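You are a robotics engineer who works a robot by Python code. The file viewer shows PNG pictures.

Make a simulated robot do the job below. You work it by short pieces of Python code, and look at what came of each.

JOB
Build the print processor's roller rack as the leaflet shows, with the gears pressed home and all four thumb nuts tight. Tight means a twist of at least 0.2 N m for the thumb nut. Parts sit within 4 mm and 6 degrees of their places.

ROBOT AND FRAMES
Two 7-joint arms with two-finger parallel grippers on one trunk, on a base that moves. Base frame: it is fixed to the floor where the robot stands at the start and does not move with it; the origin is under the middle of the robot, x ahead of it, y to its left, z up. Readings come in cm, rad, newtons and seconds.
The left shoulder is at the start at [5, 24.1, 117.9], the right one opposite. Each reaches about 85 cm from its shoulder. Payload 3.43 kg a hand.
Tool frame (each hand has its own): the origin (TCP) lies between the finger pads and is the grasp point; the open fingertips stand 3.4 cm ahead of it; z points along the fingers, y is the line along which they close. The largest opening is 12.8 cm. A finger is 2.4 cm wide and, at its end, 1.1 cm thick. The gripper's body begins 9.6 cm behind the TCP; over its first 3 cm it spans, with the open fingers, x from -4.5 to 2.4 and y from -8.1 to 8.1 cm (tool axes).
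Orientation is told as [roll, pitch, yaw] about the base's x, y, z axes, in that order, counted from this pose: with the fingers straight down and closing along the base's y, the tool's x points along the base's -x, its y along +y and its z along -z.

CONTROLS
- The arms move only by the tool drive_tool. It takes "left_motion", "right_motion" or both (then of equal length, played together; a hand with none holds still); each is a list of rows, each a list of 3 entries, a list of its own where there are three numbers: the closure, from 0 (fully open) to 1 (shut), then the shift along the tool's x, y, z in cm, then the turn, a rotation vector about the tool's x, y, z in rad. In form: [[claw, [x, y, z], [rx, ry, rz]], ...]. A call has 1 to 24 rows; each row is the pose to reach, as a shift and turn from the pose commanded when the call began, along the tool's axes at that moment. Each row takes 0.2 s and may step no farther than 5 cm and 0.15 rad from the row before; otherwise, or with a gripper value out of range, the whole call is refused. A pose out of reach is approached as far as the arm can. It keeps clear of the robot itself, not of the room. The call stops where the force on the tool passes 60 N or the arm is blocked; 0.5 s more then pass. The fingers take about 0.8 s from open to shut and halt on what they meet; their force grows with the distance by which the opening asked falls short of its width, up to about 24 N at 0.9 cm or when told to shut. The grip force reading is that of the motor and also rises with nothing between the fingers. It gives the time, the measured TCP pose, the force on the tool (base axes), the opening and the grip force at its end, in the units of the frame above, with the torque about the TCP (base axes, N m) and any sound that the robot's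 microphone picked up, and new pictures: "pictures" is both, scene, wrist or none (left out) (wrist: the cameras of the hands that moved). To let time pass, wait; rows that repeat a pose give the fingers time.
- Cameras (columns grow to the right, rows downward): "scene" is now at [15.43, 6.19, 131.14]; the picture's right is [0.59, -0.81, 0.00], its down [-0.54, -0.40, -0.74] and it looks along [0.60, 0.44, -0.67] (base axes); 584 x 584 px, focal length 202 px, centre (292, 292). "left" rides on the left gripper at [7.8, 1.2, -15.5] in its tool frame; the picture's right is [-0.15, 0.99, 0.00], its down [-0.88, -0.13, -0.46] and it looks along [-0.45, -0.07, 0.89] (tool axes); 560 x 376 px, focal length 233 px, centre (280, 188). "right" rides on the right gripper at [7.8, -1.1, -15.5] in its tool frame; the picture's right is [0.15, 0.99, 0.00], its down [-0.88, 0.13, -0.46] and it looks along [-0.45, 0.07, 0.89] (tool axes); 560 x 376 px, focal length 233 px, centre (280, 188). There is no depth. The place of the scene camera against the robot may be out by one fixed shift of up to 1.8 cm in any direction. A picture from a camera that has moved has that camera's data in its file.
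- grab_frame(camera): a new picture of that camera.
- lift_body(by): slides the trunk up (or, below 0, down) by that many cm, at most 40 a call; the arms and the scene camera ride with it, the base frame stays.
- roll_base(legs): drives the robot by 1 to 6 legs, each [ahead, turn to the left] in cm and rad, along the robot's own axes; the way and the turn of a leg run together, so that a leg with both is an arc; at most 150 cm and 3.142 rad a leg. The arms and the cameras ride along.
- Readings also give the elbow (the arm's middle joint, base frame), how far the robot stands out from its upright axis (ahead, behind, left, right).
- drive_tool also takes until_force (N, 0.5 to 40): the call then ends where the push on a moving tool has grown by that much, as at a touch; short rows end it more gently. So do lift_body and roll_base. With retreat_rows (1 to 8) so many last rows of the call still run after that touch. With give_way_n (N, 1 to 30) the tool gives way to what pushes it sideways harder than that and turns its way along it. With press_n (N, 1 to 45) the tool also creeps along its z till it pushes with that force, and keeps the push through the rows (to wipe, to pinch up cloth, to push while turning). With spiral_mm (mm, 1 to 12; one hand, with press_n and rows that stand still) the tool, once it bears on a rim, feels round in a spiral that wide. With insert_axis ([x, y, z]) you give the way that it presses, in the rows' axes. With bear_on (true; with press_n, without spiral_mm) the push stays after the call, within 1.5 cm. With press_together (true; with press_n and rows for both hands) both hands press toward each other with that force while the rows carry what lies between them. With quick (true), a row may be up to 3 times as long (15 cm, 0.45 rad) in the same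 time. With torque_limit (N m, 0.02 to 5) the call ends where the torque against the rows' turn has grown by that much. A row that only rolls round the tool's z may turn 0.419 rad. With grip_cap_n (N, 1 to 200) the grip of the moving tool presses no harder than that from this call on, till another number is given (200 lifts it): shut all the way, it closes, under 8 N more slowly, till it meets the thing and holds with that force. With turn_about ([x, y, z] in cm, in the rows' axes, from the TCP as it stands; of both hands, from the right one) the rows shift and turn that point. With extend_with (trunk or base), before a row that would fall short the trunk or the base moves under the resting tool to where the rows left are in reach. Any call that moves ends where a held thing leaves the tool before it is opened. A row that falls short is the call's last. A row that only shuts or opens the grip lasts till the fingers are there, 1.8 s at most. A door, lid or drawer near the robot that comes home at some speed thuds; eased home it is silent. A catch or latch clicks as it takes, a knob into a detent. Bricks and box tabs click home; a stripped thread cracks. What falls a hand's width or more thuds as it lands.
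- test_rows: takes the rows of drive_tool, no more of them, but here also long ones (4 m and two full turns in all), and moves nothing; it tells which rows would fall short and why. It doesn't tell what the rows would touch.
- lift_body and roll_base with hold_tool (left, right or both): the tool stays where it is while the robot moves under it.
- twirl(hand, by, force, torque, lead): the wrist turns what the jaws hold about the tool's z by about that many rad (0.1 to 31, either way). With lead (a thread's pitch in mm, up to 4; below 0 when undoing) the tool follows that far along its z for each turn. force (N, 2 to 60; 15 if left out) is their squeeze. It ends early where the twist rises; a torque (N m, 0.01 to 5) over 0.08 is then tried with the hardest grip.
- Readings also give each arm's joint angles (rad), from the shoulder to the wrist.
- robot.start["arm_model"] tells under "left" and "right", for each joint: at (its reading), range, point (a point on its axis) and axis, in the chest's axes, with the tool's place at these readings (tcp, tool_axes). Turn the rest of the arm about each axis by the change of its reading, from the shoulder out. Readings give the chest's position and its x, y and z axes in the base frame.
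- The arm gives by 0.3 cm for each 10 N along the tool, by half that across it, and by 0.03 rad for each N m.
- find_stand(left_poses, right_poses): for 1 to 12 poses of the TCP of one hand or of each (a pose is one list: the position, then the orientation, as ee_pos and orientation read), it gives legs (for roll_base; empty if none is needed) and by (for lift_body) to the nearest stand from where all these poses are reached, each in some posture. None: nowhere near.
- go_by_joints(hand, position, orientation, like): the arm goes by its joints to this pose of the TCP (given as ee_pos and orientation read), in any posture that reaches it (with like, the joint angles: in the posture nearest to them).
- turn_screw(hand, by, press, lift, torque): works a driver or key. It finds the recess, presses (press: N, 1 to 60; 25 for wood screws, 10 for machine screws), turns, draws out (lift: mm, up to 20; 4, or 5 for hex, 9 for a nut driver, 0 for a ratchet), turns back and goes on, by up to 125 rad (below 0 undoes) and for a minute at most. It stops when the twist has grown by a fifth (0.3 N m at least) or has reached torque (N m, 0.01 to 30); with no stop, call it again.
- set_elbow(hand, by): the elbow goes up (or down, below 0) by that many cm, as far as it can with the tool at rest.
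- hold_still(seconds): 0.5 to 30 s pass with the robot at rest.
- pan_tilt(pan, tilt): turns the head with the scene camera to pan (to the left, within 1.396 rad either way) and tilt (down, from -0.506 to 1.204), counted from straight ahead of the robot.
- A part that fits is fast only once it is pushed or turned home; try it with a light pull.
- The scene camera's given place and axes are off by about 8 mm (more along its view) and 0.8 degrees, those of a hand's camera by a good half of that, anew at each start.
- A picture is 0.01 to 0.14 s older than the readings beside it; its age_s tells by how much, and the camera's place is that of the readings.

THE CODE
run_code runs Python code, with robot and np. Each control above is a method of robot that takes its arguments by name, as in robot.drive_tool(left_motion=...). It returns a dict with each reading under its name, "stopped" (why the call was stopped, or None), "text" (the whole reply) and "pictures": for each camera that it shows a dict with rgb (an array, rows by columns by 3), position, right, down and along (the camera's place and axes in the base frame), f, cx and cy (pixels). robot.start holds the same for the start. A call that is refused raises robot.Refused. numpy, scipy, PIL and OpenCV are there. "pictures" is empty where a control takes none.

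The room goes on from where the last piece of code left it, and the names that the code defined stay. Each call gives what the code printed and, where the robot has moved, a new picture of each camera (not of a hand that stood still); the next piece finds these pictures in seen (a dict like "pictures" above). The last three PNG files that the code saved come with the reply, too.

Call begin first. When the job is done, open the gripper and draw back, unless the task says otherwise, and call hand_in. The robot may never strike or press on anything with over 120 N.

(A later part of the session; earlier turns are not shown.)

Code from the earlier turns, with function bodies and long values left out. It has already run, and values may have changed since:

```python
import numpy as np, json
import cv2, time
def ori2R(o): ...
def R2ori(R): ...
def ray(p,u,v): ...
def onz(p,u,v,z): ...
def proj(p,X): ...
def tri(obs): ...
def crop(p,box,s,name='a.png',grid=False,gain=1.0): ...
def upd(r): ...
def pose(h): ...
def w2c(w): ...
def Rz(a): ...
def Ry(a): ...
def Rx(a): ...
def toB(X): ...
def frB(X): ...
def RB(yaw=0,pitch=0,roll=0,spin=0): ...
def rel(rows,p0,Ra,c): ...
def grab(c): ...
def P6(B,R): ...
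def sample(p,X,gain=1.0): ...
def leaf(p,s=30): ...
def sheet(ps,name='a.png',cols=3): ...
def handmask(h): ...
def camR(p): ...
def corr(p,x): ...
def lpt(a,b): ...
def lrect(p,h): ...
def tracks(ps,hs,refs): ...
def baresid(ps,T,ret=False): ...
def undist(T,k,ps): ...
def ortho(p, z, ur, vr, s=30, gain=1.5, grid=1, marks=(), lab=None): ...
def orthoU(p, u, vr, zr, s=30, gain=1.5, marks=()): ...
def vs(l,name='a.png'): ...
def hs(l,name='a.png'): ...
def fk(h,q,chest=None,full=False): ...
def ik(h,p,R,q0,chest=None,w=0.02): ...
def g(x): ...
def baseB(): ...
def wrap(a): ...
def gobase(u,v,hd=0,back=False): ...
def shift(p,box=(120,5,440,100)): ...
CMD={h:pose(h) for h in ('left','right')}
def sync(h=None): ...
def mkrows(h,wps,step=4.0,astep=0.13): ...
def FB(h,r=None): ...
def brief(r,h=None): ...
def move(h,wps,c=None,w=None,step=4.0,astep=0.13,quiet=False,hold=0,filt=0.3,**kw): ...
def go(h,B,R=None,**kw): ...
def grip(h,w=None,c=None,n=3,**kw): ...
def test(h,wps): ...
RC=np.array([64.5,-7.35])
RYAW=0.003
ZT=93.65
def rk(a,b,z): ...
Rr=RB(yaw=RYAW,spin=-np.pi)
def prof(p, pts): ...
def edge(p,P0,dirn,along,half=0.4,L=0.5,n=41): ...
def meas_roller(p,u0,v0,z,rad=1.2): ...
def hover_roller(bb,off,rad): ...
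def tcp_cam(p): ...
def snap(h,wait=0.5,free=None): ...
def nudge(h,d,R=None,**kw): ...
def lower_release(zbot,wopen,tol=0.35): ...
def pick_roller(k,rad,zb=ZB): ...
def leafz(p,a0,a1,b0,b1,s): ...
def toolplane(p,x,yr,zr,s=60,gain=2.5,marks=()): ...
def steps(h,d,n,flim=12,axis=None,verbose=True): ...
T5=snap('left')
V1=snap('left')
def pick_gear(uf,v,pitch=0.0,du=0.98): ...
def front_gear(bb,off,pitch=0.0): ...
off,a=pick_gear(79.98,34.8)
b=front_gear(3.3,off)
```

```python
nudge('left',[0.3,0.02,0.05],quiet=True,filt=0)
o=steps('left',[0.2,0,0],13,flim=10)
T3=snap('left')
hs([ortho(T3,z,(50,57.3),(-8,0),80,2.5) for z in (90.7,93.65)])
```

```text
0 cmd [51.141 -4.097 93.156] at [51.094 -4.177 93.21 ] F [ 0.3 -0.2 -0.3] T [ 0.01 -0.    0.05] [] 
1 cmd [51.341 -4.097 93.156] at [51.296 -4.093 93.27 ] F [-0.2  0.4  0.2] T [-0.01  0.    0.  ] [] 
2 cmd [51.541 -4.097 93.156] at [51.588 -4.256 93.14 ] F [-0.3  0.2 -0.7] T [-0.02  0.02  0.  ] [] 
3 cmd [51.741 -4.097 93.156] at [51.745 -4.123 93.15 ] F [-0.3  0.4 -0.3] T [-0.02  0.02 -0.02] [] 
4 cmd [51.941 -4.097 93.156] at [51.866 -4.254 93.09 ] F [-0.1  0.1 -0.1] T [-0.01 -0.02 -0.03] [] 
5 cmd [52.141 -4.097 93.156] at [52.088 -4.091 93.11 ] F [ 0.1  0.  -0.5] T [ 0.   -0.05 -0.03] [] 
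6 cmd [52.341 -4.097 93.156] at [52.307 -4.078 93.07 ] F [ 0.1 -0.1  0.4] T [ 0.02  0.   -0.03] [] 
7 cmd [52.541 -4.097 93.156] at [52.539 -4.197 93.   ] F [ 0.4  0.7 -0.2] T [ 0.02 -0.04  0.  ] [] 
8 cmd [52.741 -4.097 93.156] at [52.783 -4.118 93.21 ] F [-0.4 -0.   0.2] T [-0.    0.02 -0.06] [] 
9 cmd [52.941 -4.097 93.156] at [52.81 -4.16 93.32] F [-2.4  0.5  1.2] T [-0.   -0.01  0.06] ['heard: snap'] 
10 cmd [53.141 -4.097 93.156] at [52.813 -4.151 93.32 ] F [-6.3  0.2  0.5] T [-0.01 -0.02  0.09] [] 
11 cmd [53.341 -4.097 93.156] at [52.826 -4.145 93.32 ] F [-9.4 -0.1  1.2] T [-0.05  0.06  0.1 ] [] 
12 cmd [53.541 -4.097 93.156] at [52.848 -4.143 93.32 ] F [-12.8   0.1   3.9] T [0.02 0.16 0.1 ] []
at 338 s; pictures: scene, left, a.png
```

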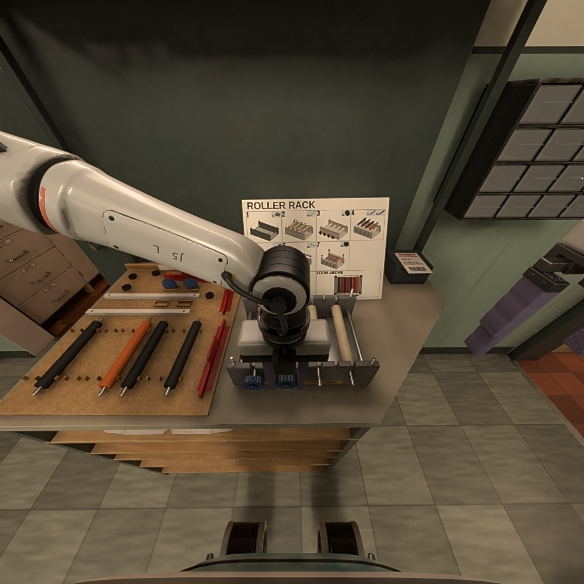

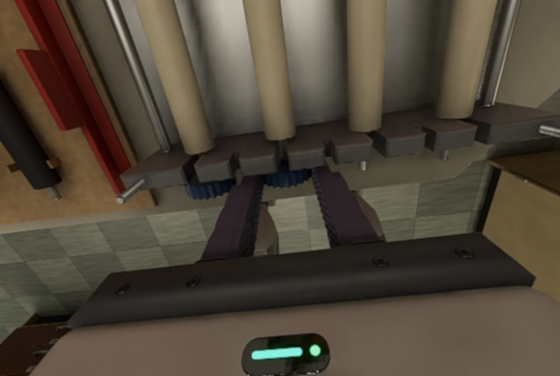

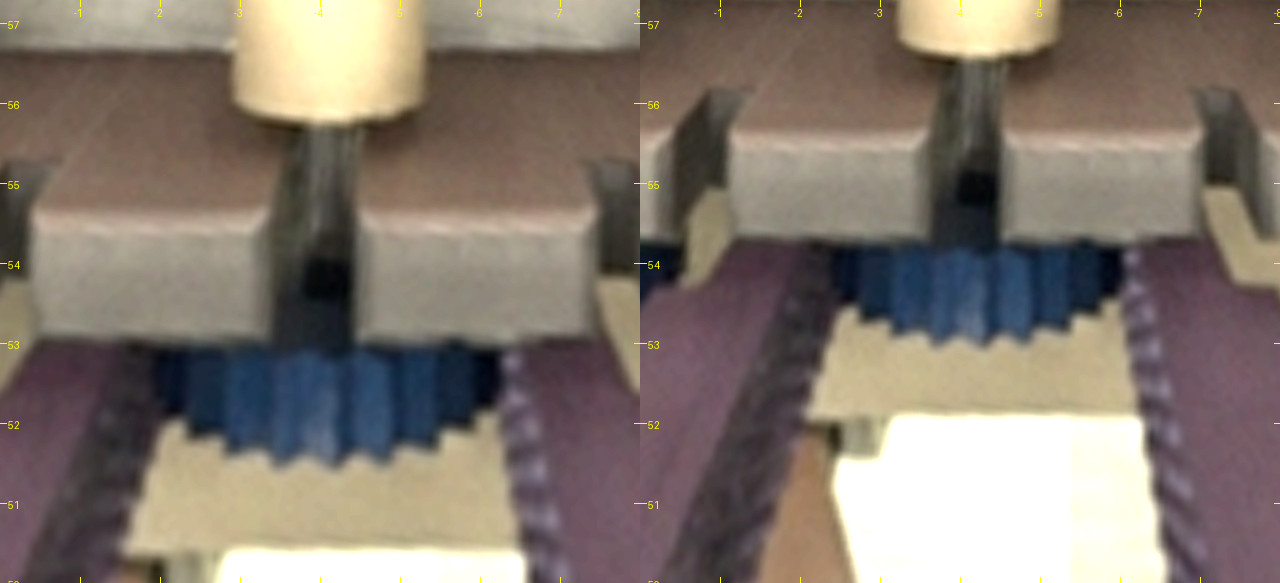

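```python
def finish_gear(o):
    F=o[-1][1][0]
    nudge('left',[F/18.5-0.2,0,0],quiet=True,filt=0)
    o=steps('left',[-0.12,0,0],7,flim=3.5)
    assert o[-1][1][0]>3,'not fast'
    nudge('left',[o[-1][1][0]/18.5+0.1,0,0],quiet=True,filt=0,hold=2);print(FB('left'))
    grip('left',w=5.1,quiet=True)
    nudge('left',[0,0,3],step=1,quiet=True);nudge('left',[0,0,8],quiet=True)
finish_gear(o)
off,a=pick_gear(86.85,27.7,pitch=-0.2,du=1.55);print(off)
b=front_gear(-3.3,off,pitch=-0.2);hs([a,b])
```

```text
0 cmd [52.529 -4.097 93.156] at [52.61  -4.096 93.17 ] F [0.1 0.1 0.3] T [0.02 0.15 0.01] [] 
1 cmd [52.409 -4.097 93.156] at [52.565 -4.1   93.16 ] F [ 1.9 -0.2 -0.3] T [-0.02  0.15 -0.01] [] 
2 cmd [52.289 -4.097 93.156] at [52.565 -4.1   93.16 ] F [ 4.7  0.3 -0.3] T [-0.01  0.13  0.02] [] 
[-0.675  0.051  0.53 ]
gear v 27.673817186342585 dia 4.337900286923804 tcp [85.241 27.745 95.022] cmd [85.303 27.695 95.006]
t=351.9 stop=None
 left: B=[85.414 27.589 90.76 ] cmd=[85.384 27.62  90.723] o=[ 0.002  0.199 -3.147] F=[ 0.2 -0.   0.1] T=[ 0.01 -0.    0.03] w=4.25 gf=24.0 q7=0.265
[ 1.485  0.    -2.465]
bore at [ 51.655 -10.672  90.624]
at 360 s; pictures: scene, left, a.png
```

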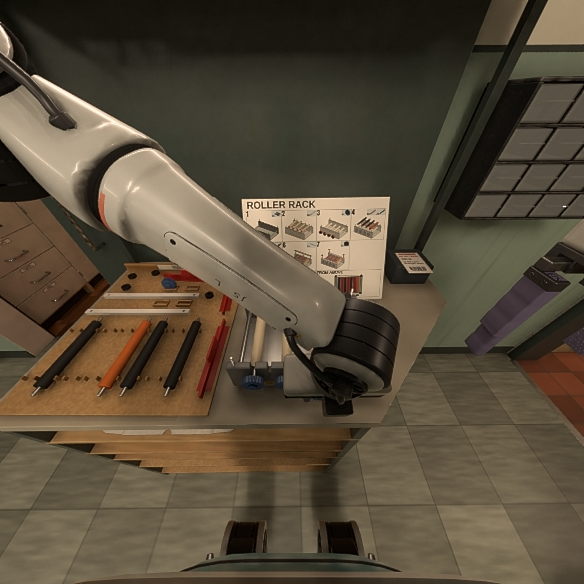

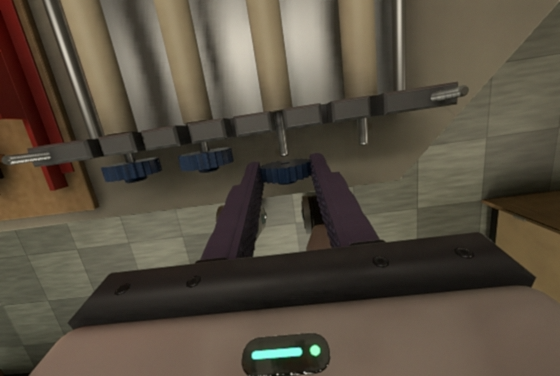

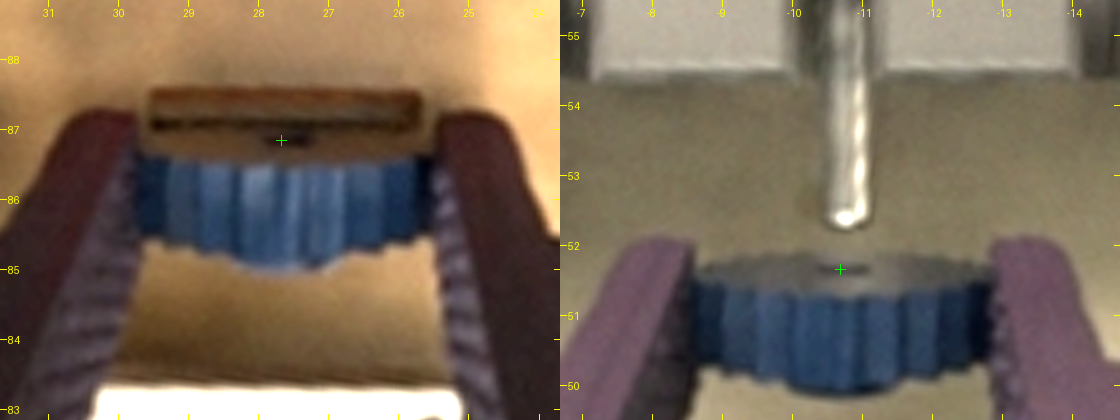

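```python
nudge('left',[0.3,-0.05,0.04],quiet=True,filt=0)
o=steps('left',[0.2,0,0],13,flim=9)
T3=snap('left')
hs([ortho(T3,z,(50,57.3),(-14.6,-6.6),80,2.5) for z in (90.7,93.65)])
```

```text
0 cmd [ 50.642 -10.74   93.154] at [ 50.578 -10.714  93.09 ] F [ 0.4  0.2 -0.2] T [-0.02 -0.02 -0.01] [] 
1 cmd [ 50.842 -10.74   93.154] at [ 50.789 -10.58   93.21 ] F [-0.  -0.5  0.3] T [ 0.    0.   -0.02] [] 
2 cmd [ 51.042 -10.74   93.154] at [ 51.195 -10.807  93.08 ] F [-0.5  0.2  0.4] T [0.01 0.01 0.04] [] 
3 cmd [ 51.242 -10.74   93.154] at [ 51.297 -10.707  93.3  ] F [-0.1  0.1  0. ] T [ 0.01 -0.01  0.01] [] 
4 cmd [ 51.442 -10.74   93.154] at [ 51.498 -10.74   93.1  ] F [ 0. -0. -0.] T [ 0.01 -0.    0.02] [] 
5 cmd [ 51.642 -10.74   93.154] at [ 51.731 -10.774  93.11 ] F [ 0.1 -0.1 -0. ] T [ 0.02 -0.01 -0.01] [] 
6 cmd [ 51.842 -10.74   93.154] at [ 51.851 -10.681  93.14 ] F [ 0.3 -0.3 -0.1] T [ 0.03 -0.01  0.02] [] 
7 cmd [ 52.042 -10.74   93.154] at [ 52.088 -10.62   93.27 ] F [-0.5 -0.3  0.4] T [0.03 0.02 0.02] [] 
8 cmd [ 52.242 -10.74   93.154] at [ 52.309 -10.714  93.11 ] F [-0.4  0.   0.3] T [ 0.02  0.   -0.02] [] 
9 cmd [ 52.442 -10.74   93.154] at [ 52.312 -10.705  93.15 ] F [-4.   0.6  1. ] T [-0.01  0.09  0.11] ['heard: snap'] 
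10 cmd [ 52.642 -10.74   93.154] at [ 52.316 -10.695  93.15 ] F [-7.2  0.3  0.6] T [-0.    0.05  0.13] [] 
11 cmd [ 52.842 -10.74   93.154] at [ 52.33  -10.743  93.15 ] F [-10.2   1.7   1.4] T [0.02 0.1  0.19] []
at 370 s; pictures: scene, left, a.png
```

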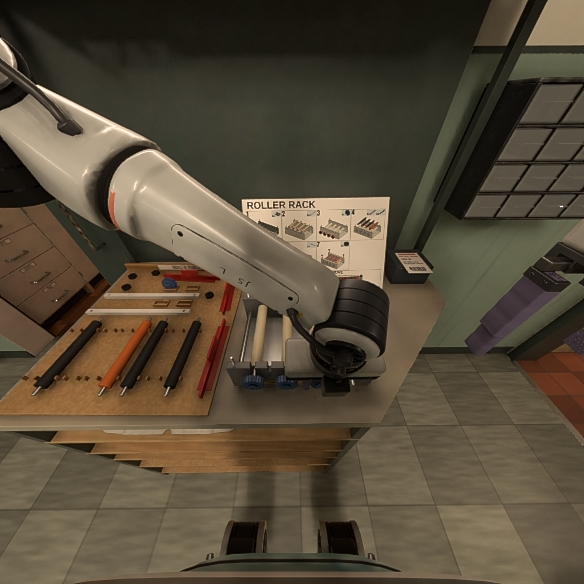

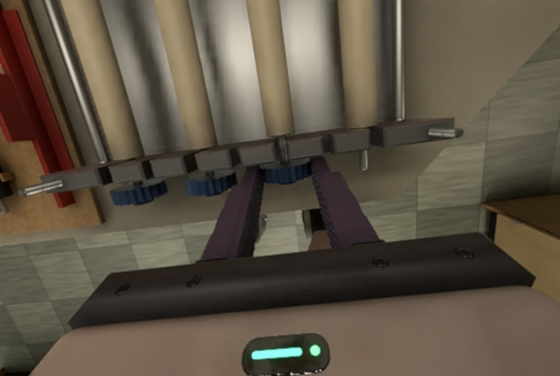

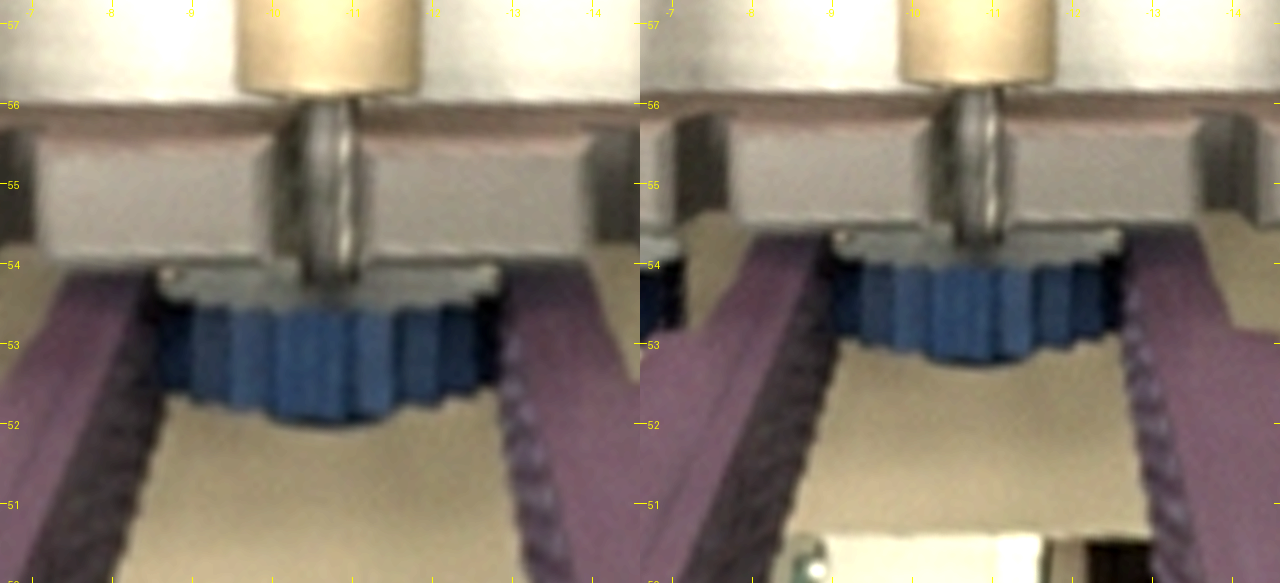

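```python
finish_gear(o)
sync('right');go('right',[46,-45,110],RB(),quiet=True)
Rp=RB(yaw=RYAW,pitch=-0.2,spin=-np.pi)
print(test('left',[(frB([49.3,-17.25,104]),Rp),(frB([49.3,-17.25,93.1]),Rp),(frB([53,-17.25,93.1]),Rp)]))
off,a=pick_gear(86.93,34.7,pitch=-0.2,du=1.55);print(off)
b=front_gear(-9.9,off,pitch=-0.2);hs([a,b])
```

```text
0 cmd [ 51.973 -10.74   93.154] at [ 52.073 -10.604  93.2  ] F [ 0.6  0.1 -0.1] T [-0.    0.11  0.  ] [] 
1 cmd [ 51.853 -10.74   93.154] at [ 52.032 -10.599  93.2  ] F [2.2 0.2 0.2] T [-0.03  0.12  0.01] [] 
2 cmd [ 51.733 -10.74   93.154] at [ 52.022 -10.595  93.19 ] F [ 4.8 -0.2 -0.1] T [0.01 0.07 0.06] [] 
[-0.318  0.12   0.43 ]
True
gear v 34.62465136251448 dia 4.329466541839342 tcp [85.398 34.768 95.066] cmd [85.428 34.71  95.009]
t=385.5 stop=None
 left: B=[85.412 34.653 90.83 ] cmd=[85.411 34.595 90.756] o=[-0.004  0.203 -3.154] F=[ 0.  -0.3  0. ] T=[-0.03 -0.01  0.  ] w=4.25 gf=23.8 q7=0.058
[ 1.555  0.    -2.48 ]
bore at [ 51.701 -17.335  90.67 ]
at 395 s; pictures: scene, right, left, a.png
```

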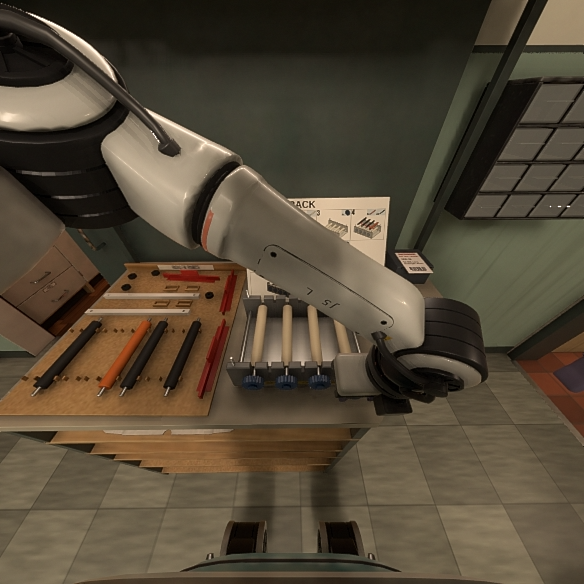

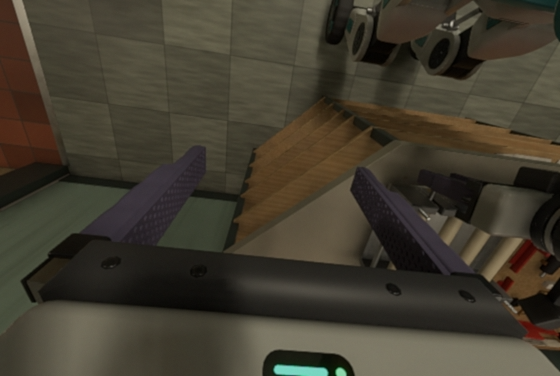

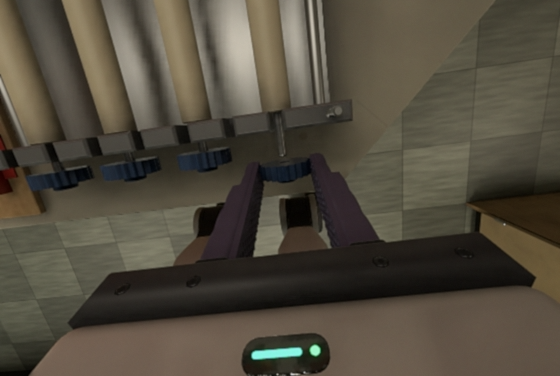

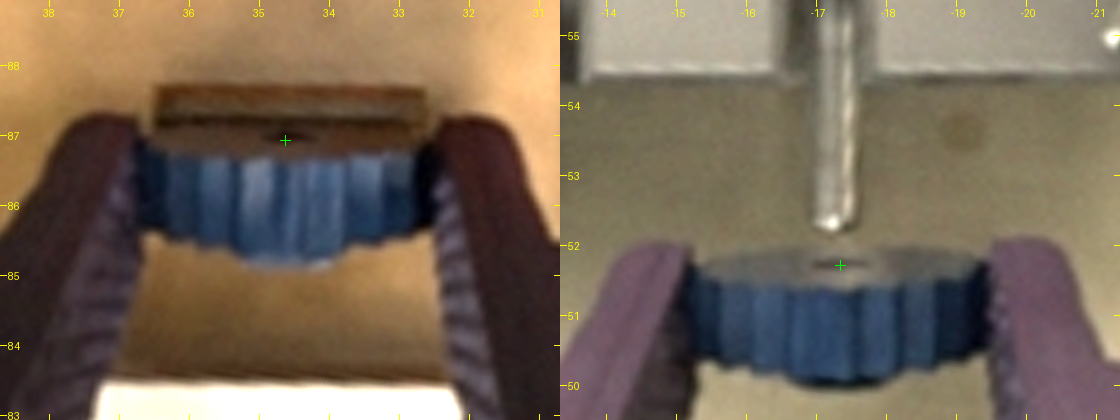

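```python
nudge('left',[0.3,0.08,0.0],quiet=True,filt=0)
o=steps('left',[0.2,0,0],13,flim=9)
T3=snap('left')
hs([ortho(T3,z,(50,57.3),(-21.2,-13.2),80,2.5) for z in (90.7,93.65)])
```

```text
0 cmd [ 50.61  -17.228  93.151] at [ 50.68  -17.142  93.19 ] F [ 0.3  0.6 -0.6] T [-0.01  0.01 -0.02] [] 
1 cmd [ 50.81  -17.228  93.151] at [ 50.881 -17.261  93.06 ] F [-1.  -0.1  0.4] T [-0.02  0.04 -0.05] [] 
2 cmd [ 51.01  -17.228  93.151] at [ 51.118 -17.285  93.08 ] F [-0.1  0.2  0.5] T [-0.04 -0.01  0.01] [] 
3 cmd [ 51.21  -17.228  93.151] at [ 51.146 -17.296  93.07 ] F [-4.   0.3  3.1] T [0.02 0.05 0.  ] [] 
4 cmd [ 51.41  -17.228  93.151] at [ 51.488 -17.211  93.27 ] F [-0.6 -0.8  1.2] T [-0.05  0.01 -0.04] [] 
5 cmd [ 51.61  -17.228  93.151] at [ 51.662 -17.287  93.17 ] F [ 0.1 -0.6  0.7] T [-0.02 -0.02  0.02] [] 
6 cmd [ 51.81  -17.228  93.151] at [ 51.898 -17.227  93.22 ] F [-0.4 -1.7  2.5] T [-0.04 -0.   -0.01] [] 
7 cmd [ 52.01  -17.228  93.151] at [ 52.028 -17.137  93.24 ] F [-1.4 -0.6  3.3] T [-0.06 -0.03  0.  ] [] 
8 cmd [ 52.21  -17.228  93.151] at [ 52.192 -17.241  93.27 ] F [-2.  -0.8  3.7] T [-0.03 -0.03 -0.15] ['heard: snap'] 
9 cmd [ 52.41  -17.228  93.151] at [ 52.192 -17.241  93.27 ] F [-5.5  0.6  3.3] T [-0.02 -0.09 -0.08] [] 
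10 cmd [ 52.61  -17.228  93.151] at [ 52.201 -17.245  93.28 ] F [-8.8  0.6  3.8] T [ 0.01  0.04 -0.08] []
at 404 s; pictures: scene, left, a.png
```

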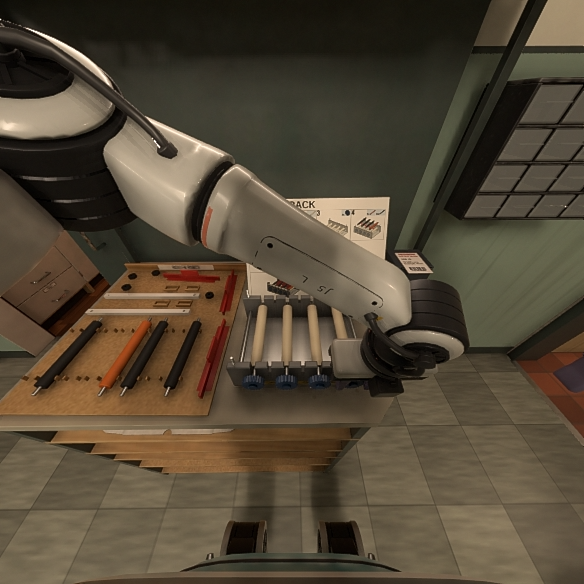

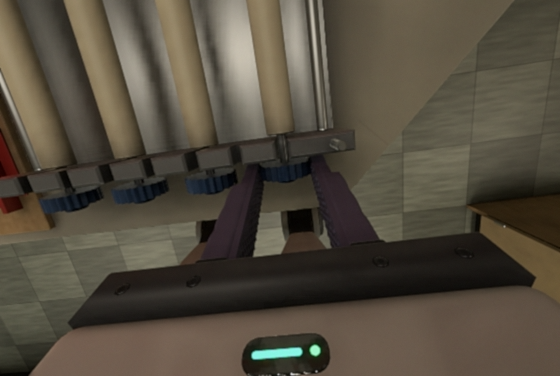

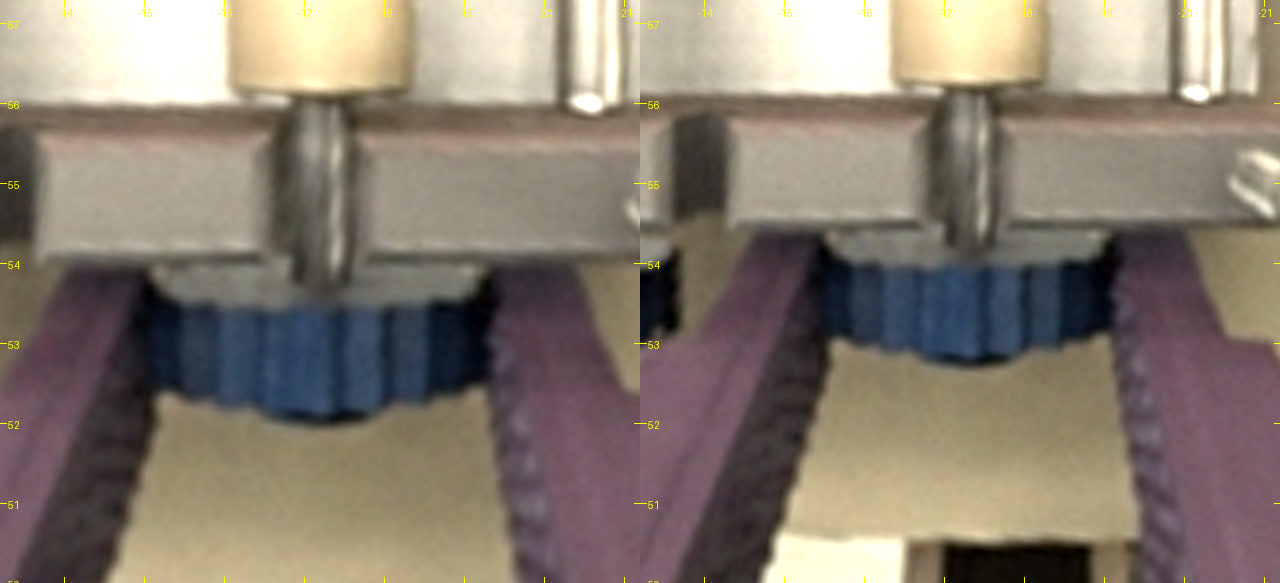

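```python
nudge('left',[0,0,0.08],quiet=True,filt=0)
finish_gear(o)
go('left',[47.5,-7.3,102],Rr,quiet=True);V1=snap('left')
go('left',[66,-7.3,102],Rr,quiet=True);V2=snap('left')
mk=[rk(a,b,0)[:2] for a in (-9.5,9.5) for b in (-13.5,-9.9,-6.6,-3.3,0,3.3,6.6,9.9,13.5)]
vs([ortho(V2,ZT,(71,77),(-24,9),42,2,marks=mk),ortho(V1,ZT,(50,58),(-24,9),42,2,marks=mk),ortho(V1,90.7,(50,58),(-24,9),42,2,marks=mk)])
Sn=snap('scene',0);crop(Sn,(210,280,390,400),6,'b.png',gain=1.3)
```

```text
0 cmd [ 51.815 -17.228  93.231] at [ 51.885 -17.318  93.25 ] F [ 1.  -0.5  0.7] T [-0.04  0.08 -0.19] [] 
1 cmd [ 51.695 -17.228  93.231] at [ 51.829 -17.211  93.2  ] F [ 1.5 -1.9  0.1] T [-0.03  0.1  -0.26] [] 
2 cmd [ 51.575 -17.228  93.231] at [ 51.82  -17.208  93.2  ] F [ 4.3 -1.1  0.2] T [-0.03  0.1  -0.24] [] 
[-0.886 -0.735  0.24 ]
at 414 s; pictures: scene, left, a.png, b.png
```

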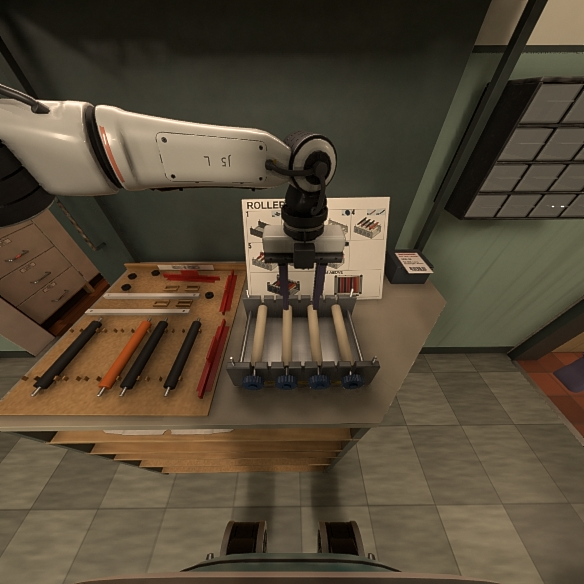

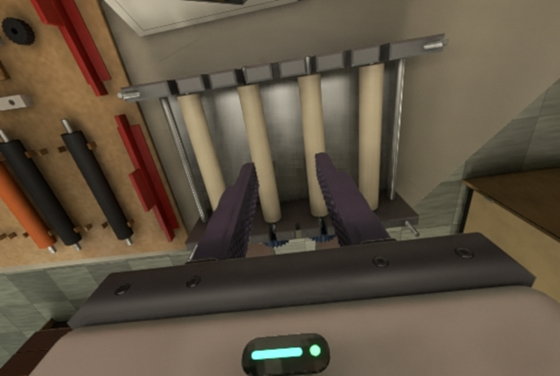

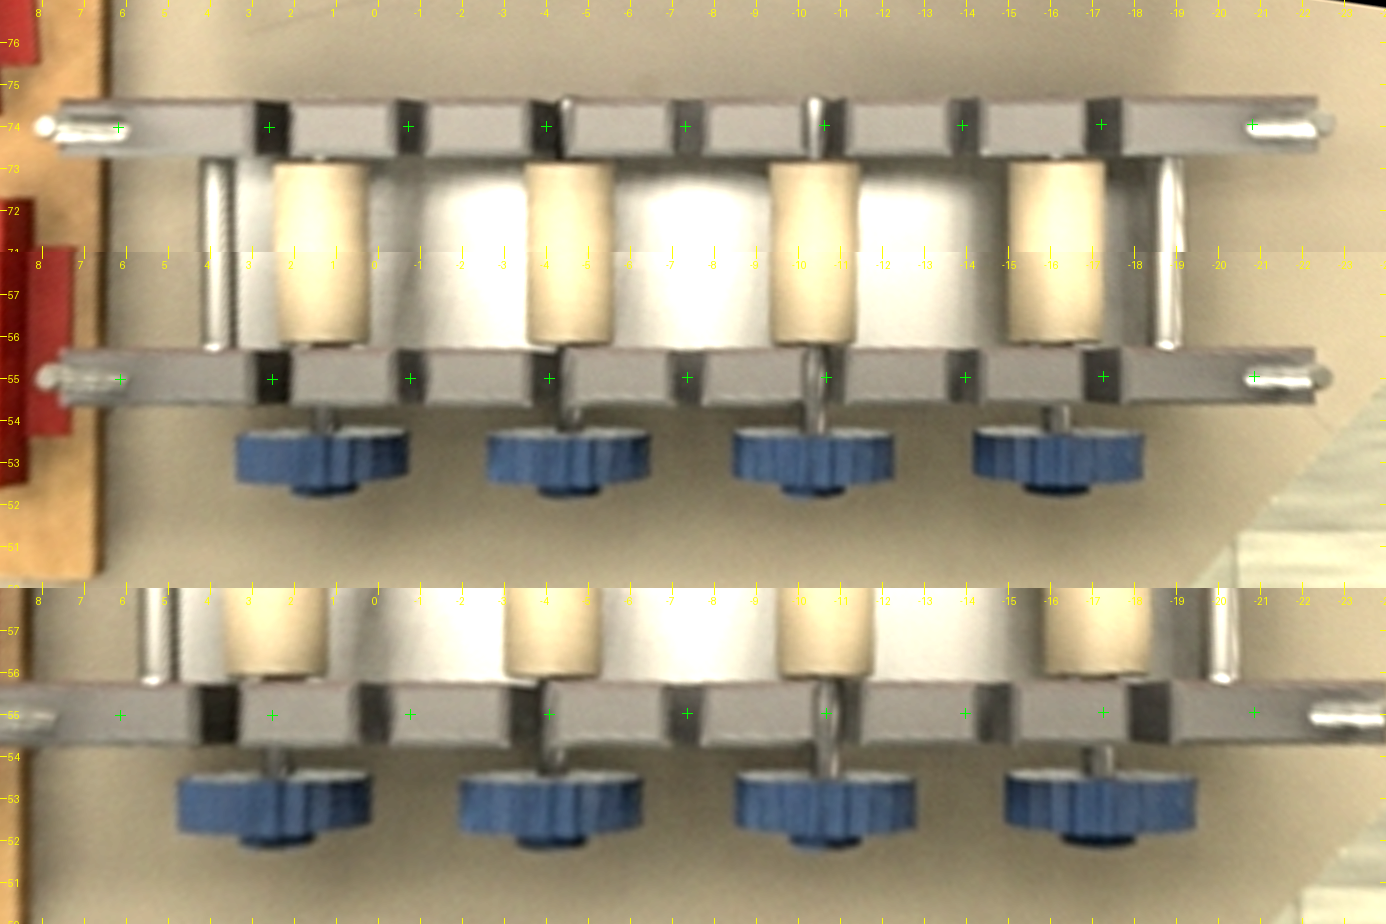

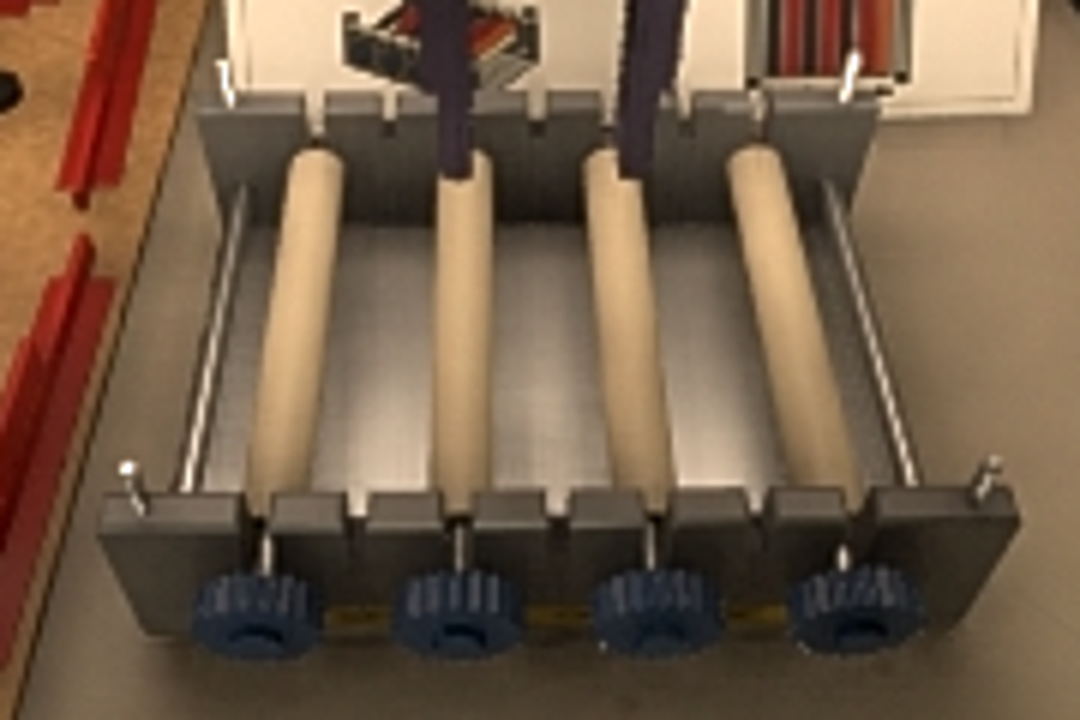

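```python
ZB2=87.08
def hover_roller(bb,off,rad):
    go('left',rk(0,bb,104),Rr,quiet=True)
    go('left',rk(0,bb,ZT+1.3+off),Rr,step=2.5,quiet=True)
    p=snap('left');t=toB(p['tcp']);zr=t[2]-off
    ue,vv=meas_roller(p,t[0],t[1],zr,rad);print('tcp',t,'in hand: end',ue-t[0],'abs',ue,'v',vv[:,0]-t[1],vv[:,1])
    sl=[rk(9.5,bb+d,0)[1]+(edge(p,rk(9.5,bb+d+w,ZT-0.1),[0,1,0],[1,0,0],half=0.3,L=0.3)+edge(p,rk(9.5,bb+d-w,ZT-0.1),[0,1,0],[1,0,0],half=0.3,L=0.3))/2-d for d,w in ((3.3,0.37),(-3.3,0.37)) if abs(bb+d)<10]
    print('slot from neighbours',sl,'nominal',rk(9.5,bb,0)[1],'roller far',vv[0,0])
    hs([ortho(p,z,(55,77),(RC[1]+bb-4.5,RC[1]+bb+4.5),40,2.0,marks=[rk(9.5,bb,0)[:2],rk(-9.5,bb,0)[:2],rk(8.65,bb,0)[:2]]) for z in (zr,ZT)])
    return p
off=pick_roller(-1,1.1,ZB2);print(off)
H=hover_roller(9.9,off,1.1)
```

```text
meas 70.82237175304319 [20.751  2.34  20.783  2.331 20.813  2.329] corr 0.19057406187472026 -0.027211872574675056
t=420.7 stop=None
 left: B=[62.411 20.894 89.68 ] cmd=[62.426 20.853 89.694] o=[ 0.001  0.003 -3.157] F=[-0.1  0.3  0.2] T=[ 0.05 -0.05  0.03] w=2.35 gf=24.6 q7=0.934
2.6070000000000135
tcp [64.465  2.487 97.5  ] in hand: end 8.469309756724456 abs 72.93394910283112 v [ 0.037  0.014 -0.004] [2.329 2.321 2.326]
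slot from neighbours [np.float64(2.486380645452604)] nominal 2.5784554072834327 roller far 2.523572162648198
at 426 s; pictures: scene, left, a.png
```

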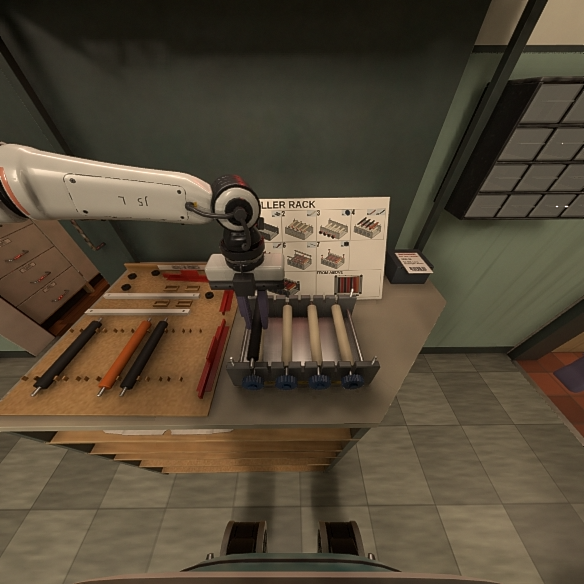

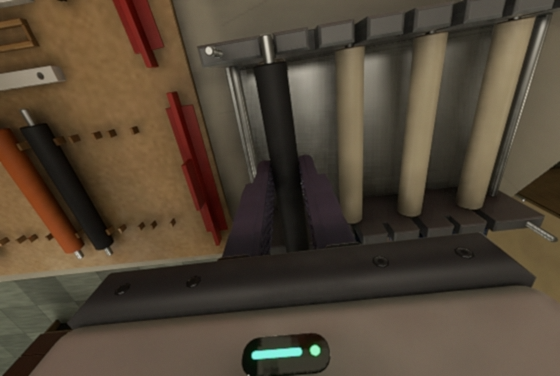

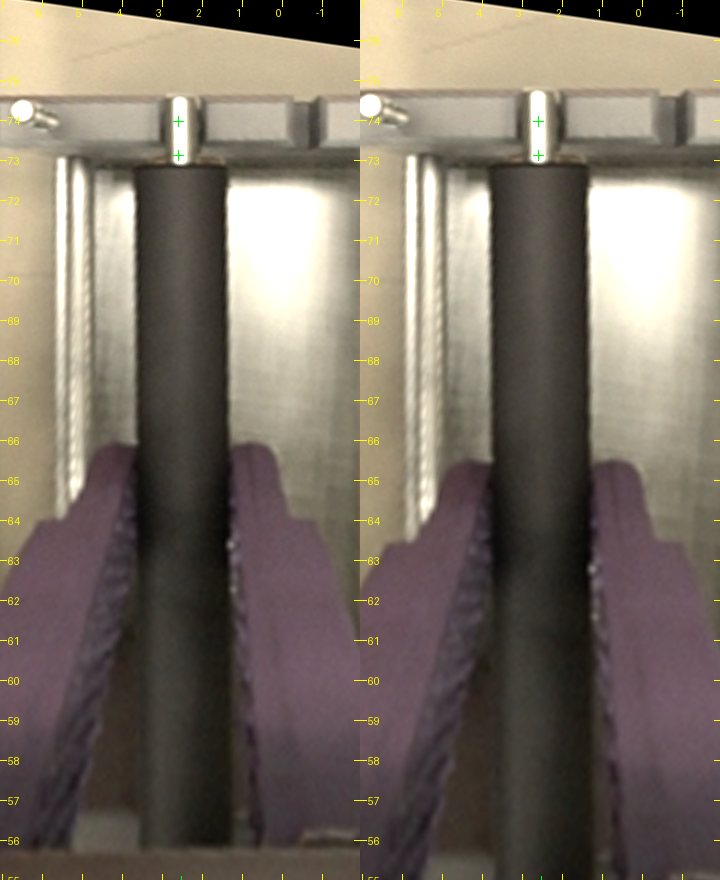

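```python
nudge('left',[0.13,0,0],quiet=True,filt=0)
H1=lower_release(93.1+off-0.07,3.6)
vs([ortho(H1,93.1,(50,77),(-23,9),30,2)],'b.png')
off=pick_roller(1,1.2);print(off)
H=hover_roller(3.3,off,1.2)
```

```text
stop z 95.34 expected 95.63700000000001 [-1.052  1.464  0.8  ] [ 0.037 -0.1   -0.04 ] True
meas 70.97886892849192 [29.973  2.347 30.005  2.34  30.033  2.336] corr 0.07868723911793296 0.022528090861012373
t=437.7 stop=None
 left: B=[62.498 30.039 89.63 ] cmd=[62.503 30.021 89.679] o=[-0.002 -0.002 -3.16 ] F=[ 0.1  0.2 -0.2] T=[0.03 0.06 0.01] w=2.32 gf=24.5 q7=0.661
2.504499999999993
tcp [64.584 -4.008 97.49 ] in hand: end 8.47305309357182 abs 73.05695890350533 v [ 0.064  0.023 -0.013] [2.326 2.312 2.303]
slot from neighbours [np.float64(-4.088846834259825), np.float64(-4.112675820557924)] nominal -4.0215148927388435 roller far -3.943686352768985
at 444 s; pictures: scene, left, b.png, a.png
```

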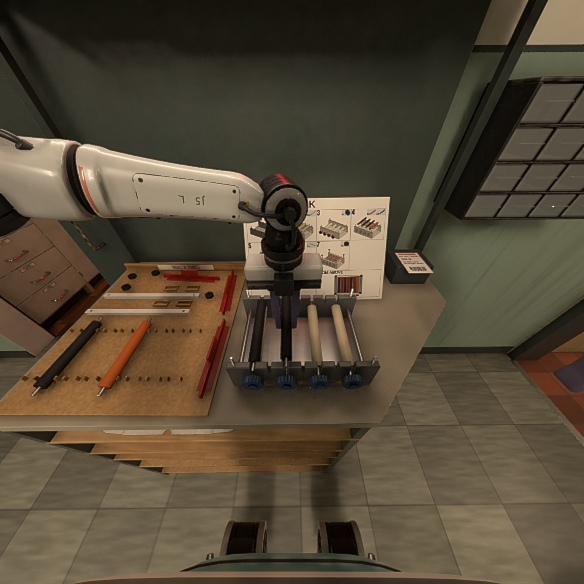

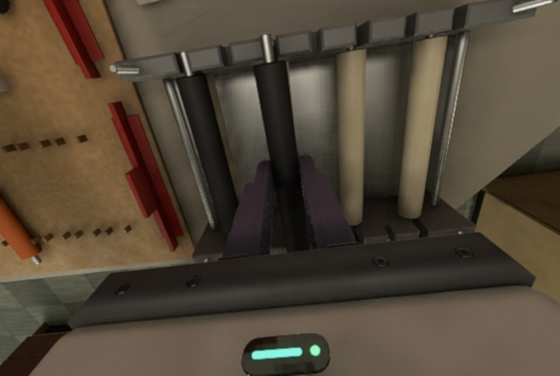

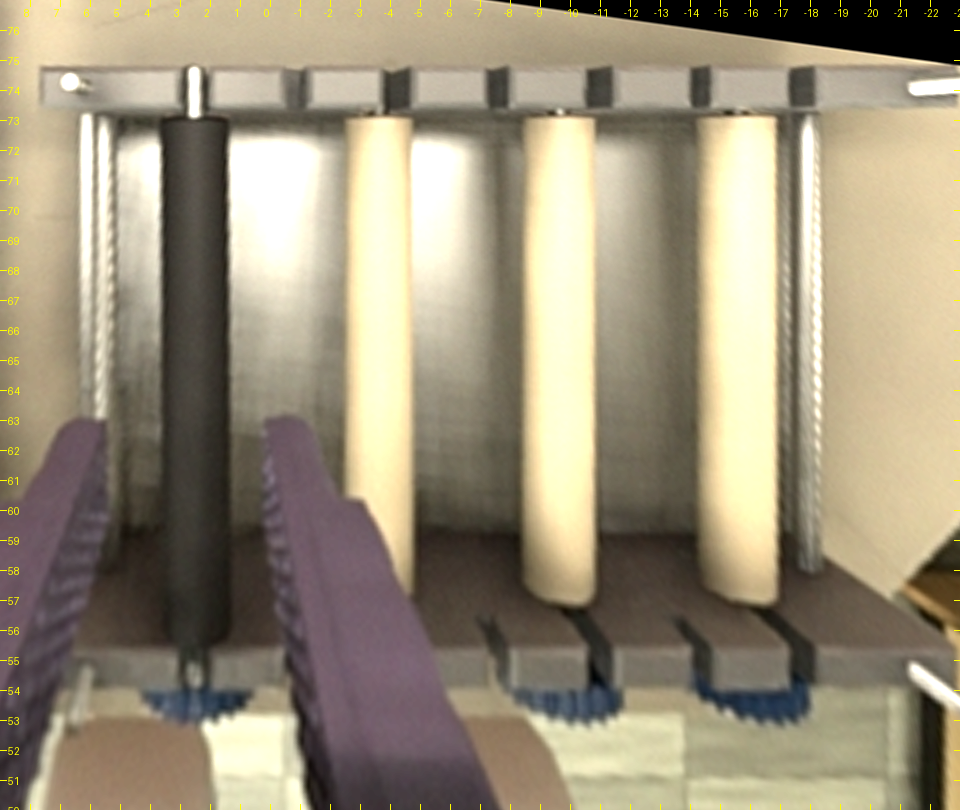

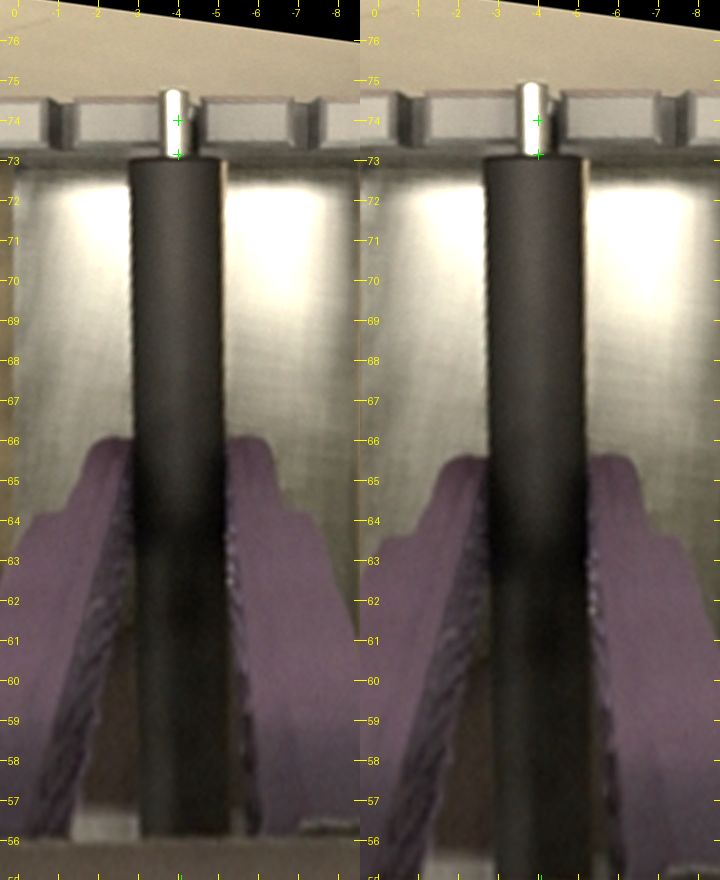

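```python
nudge('left',[0.0,-0.09,0],quiet=True,filt=0)
Rr=RB(yaw=0.0,spin=-np.pi)
H1=lower_release(93.0+off,3.6)
vs([ortho(H1,93.1,(50,77),(-23,9),30,2)],'b.png')
off=pick_roller(5,1.2);print(off)
H=hover_roller(-3.3,off,1.2)
```

```text
stop z 96.54 expected 95.5045 [ 0.281 -0.106 -1.6  ] [ 0.001 -0.054  0.01 ] True
stop z 95.54 expected 95.5045 [-0.773 -0.35  -2.4  ] [ 0.029  0.021 -0.09 ] True
meas 71.20298109787606 [48.384  2.342 48.417  2.334 48.445  2.322] corr 0.22896669917359702 0.19879937955809623
t=457.3 stop=None
 left: B=[62.823 48.445 89.76 ] cmd=[62.789 48.539 89.703] o=[ 0.005  0.002 -3.148] F=[-0.2 -0.7 -0.1] T=[-0.02 -0.02 -0.01] w=2.33 gf=23.9 q7=0.068
2.5815000000000055
tcp [ 64.525 -10.729  97.447] in hand: end 8.43258190099644 abs 72.95787001483266 v [-0.041 -0.039 -0.035] [2.314 2.311 2.325]
slot from neighbours [np.float64(-10.637343048592491), np.float64(-10.712802608825015)] nominal -10.621485192761117 roller far -10.770345552308767
at 464 s; pictures: scene, left, b.png, a.png
```

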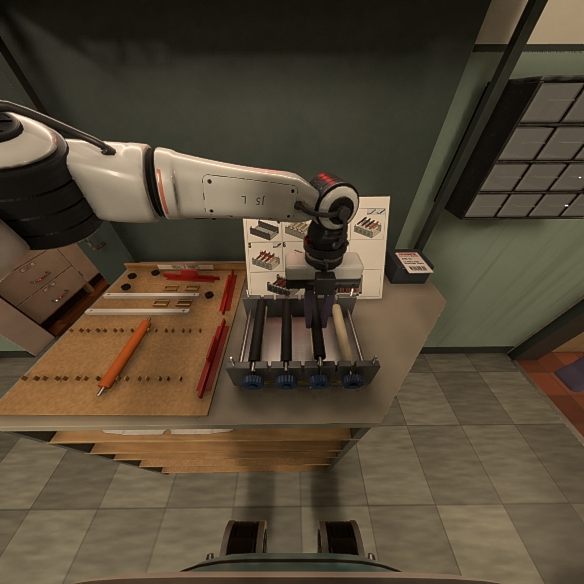

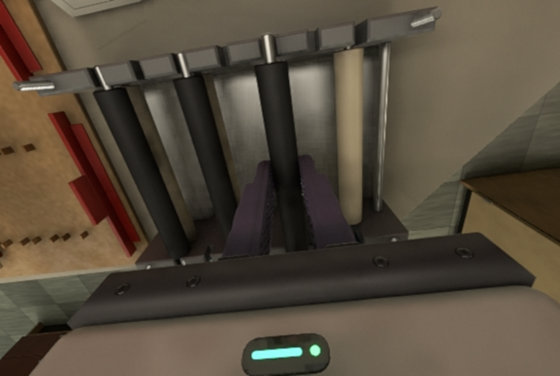

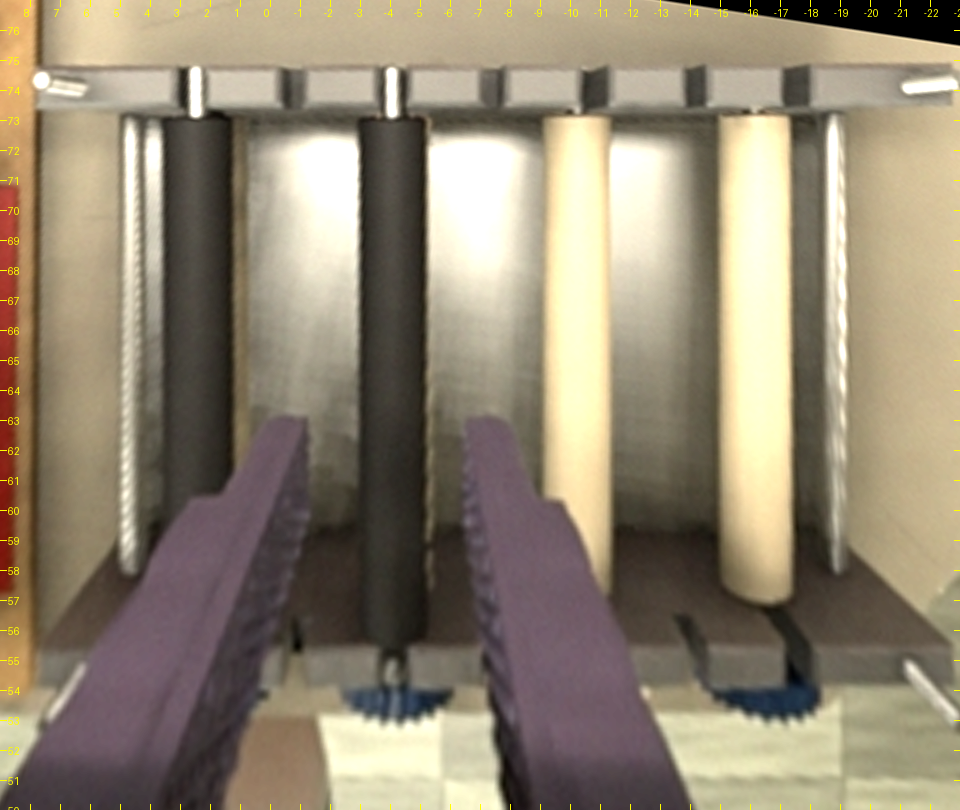

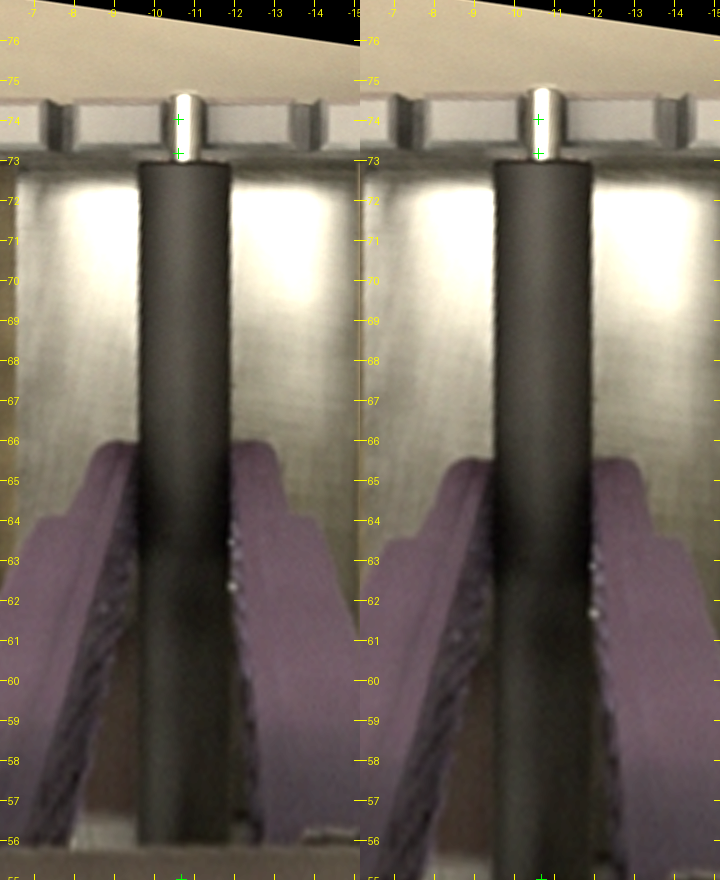

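```python
nudge('left',[0.1,0.09,0],quiet=True,filt=0)
H1=lower_release(93.0+off,3.6)
vs([ortho(H1,93.1,(50,77),(-23,9),30,2)],'b.png')
off=pick_roller(2,1.2);print(off)
H=hover_roller(-9.9,off,1.2)
```

```text
stop z 95.51 expected 95.5815 [-0.339  0.234 -1.6  ] [-0.007 -0.019  0.   ] True
meas 70.94426956142547 [34.515  2.254 34.555  2.206 34.595  2.213] corr 0.05982738719578862 0.03887254200172663
t=477.1 stop=None
 left: B=[62.491 34.647 89.82 ] cmd=[62.487 34.606 89.739] o=[-0.004  0.    -3.156] F=[-0.1  0.3  0.2] T=[ 0.02 -0.02 -0.03] w=2.33 gf=23.6 q7=0.525
2.629499999999993
tcp [ 64.542 -17.219  97.576] in hand: end 8.627413423655568 abs 73.16957022845276 v [-0.019 -0.021 -0.   ] [2.346 2.355 2.302]
slot from neighbours [np.float64(-17.15180886067223)] nominal -17.221455492783395 roller far -17.23748334174989
at 484 s; pictures: scene, left, b.png, a.png
```

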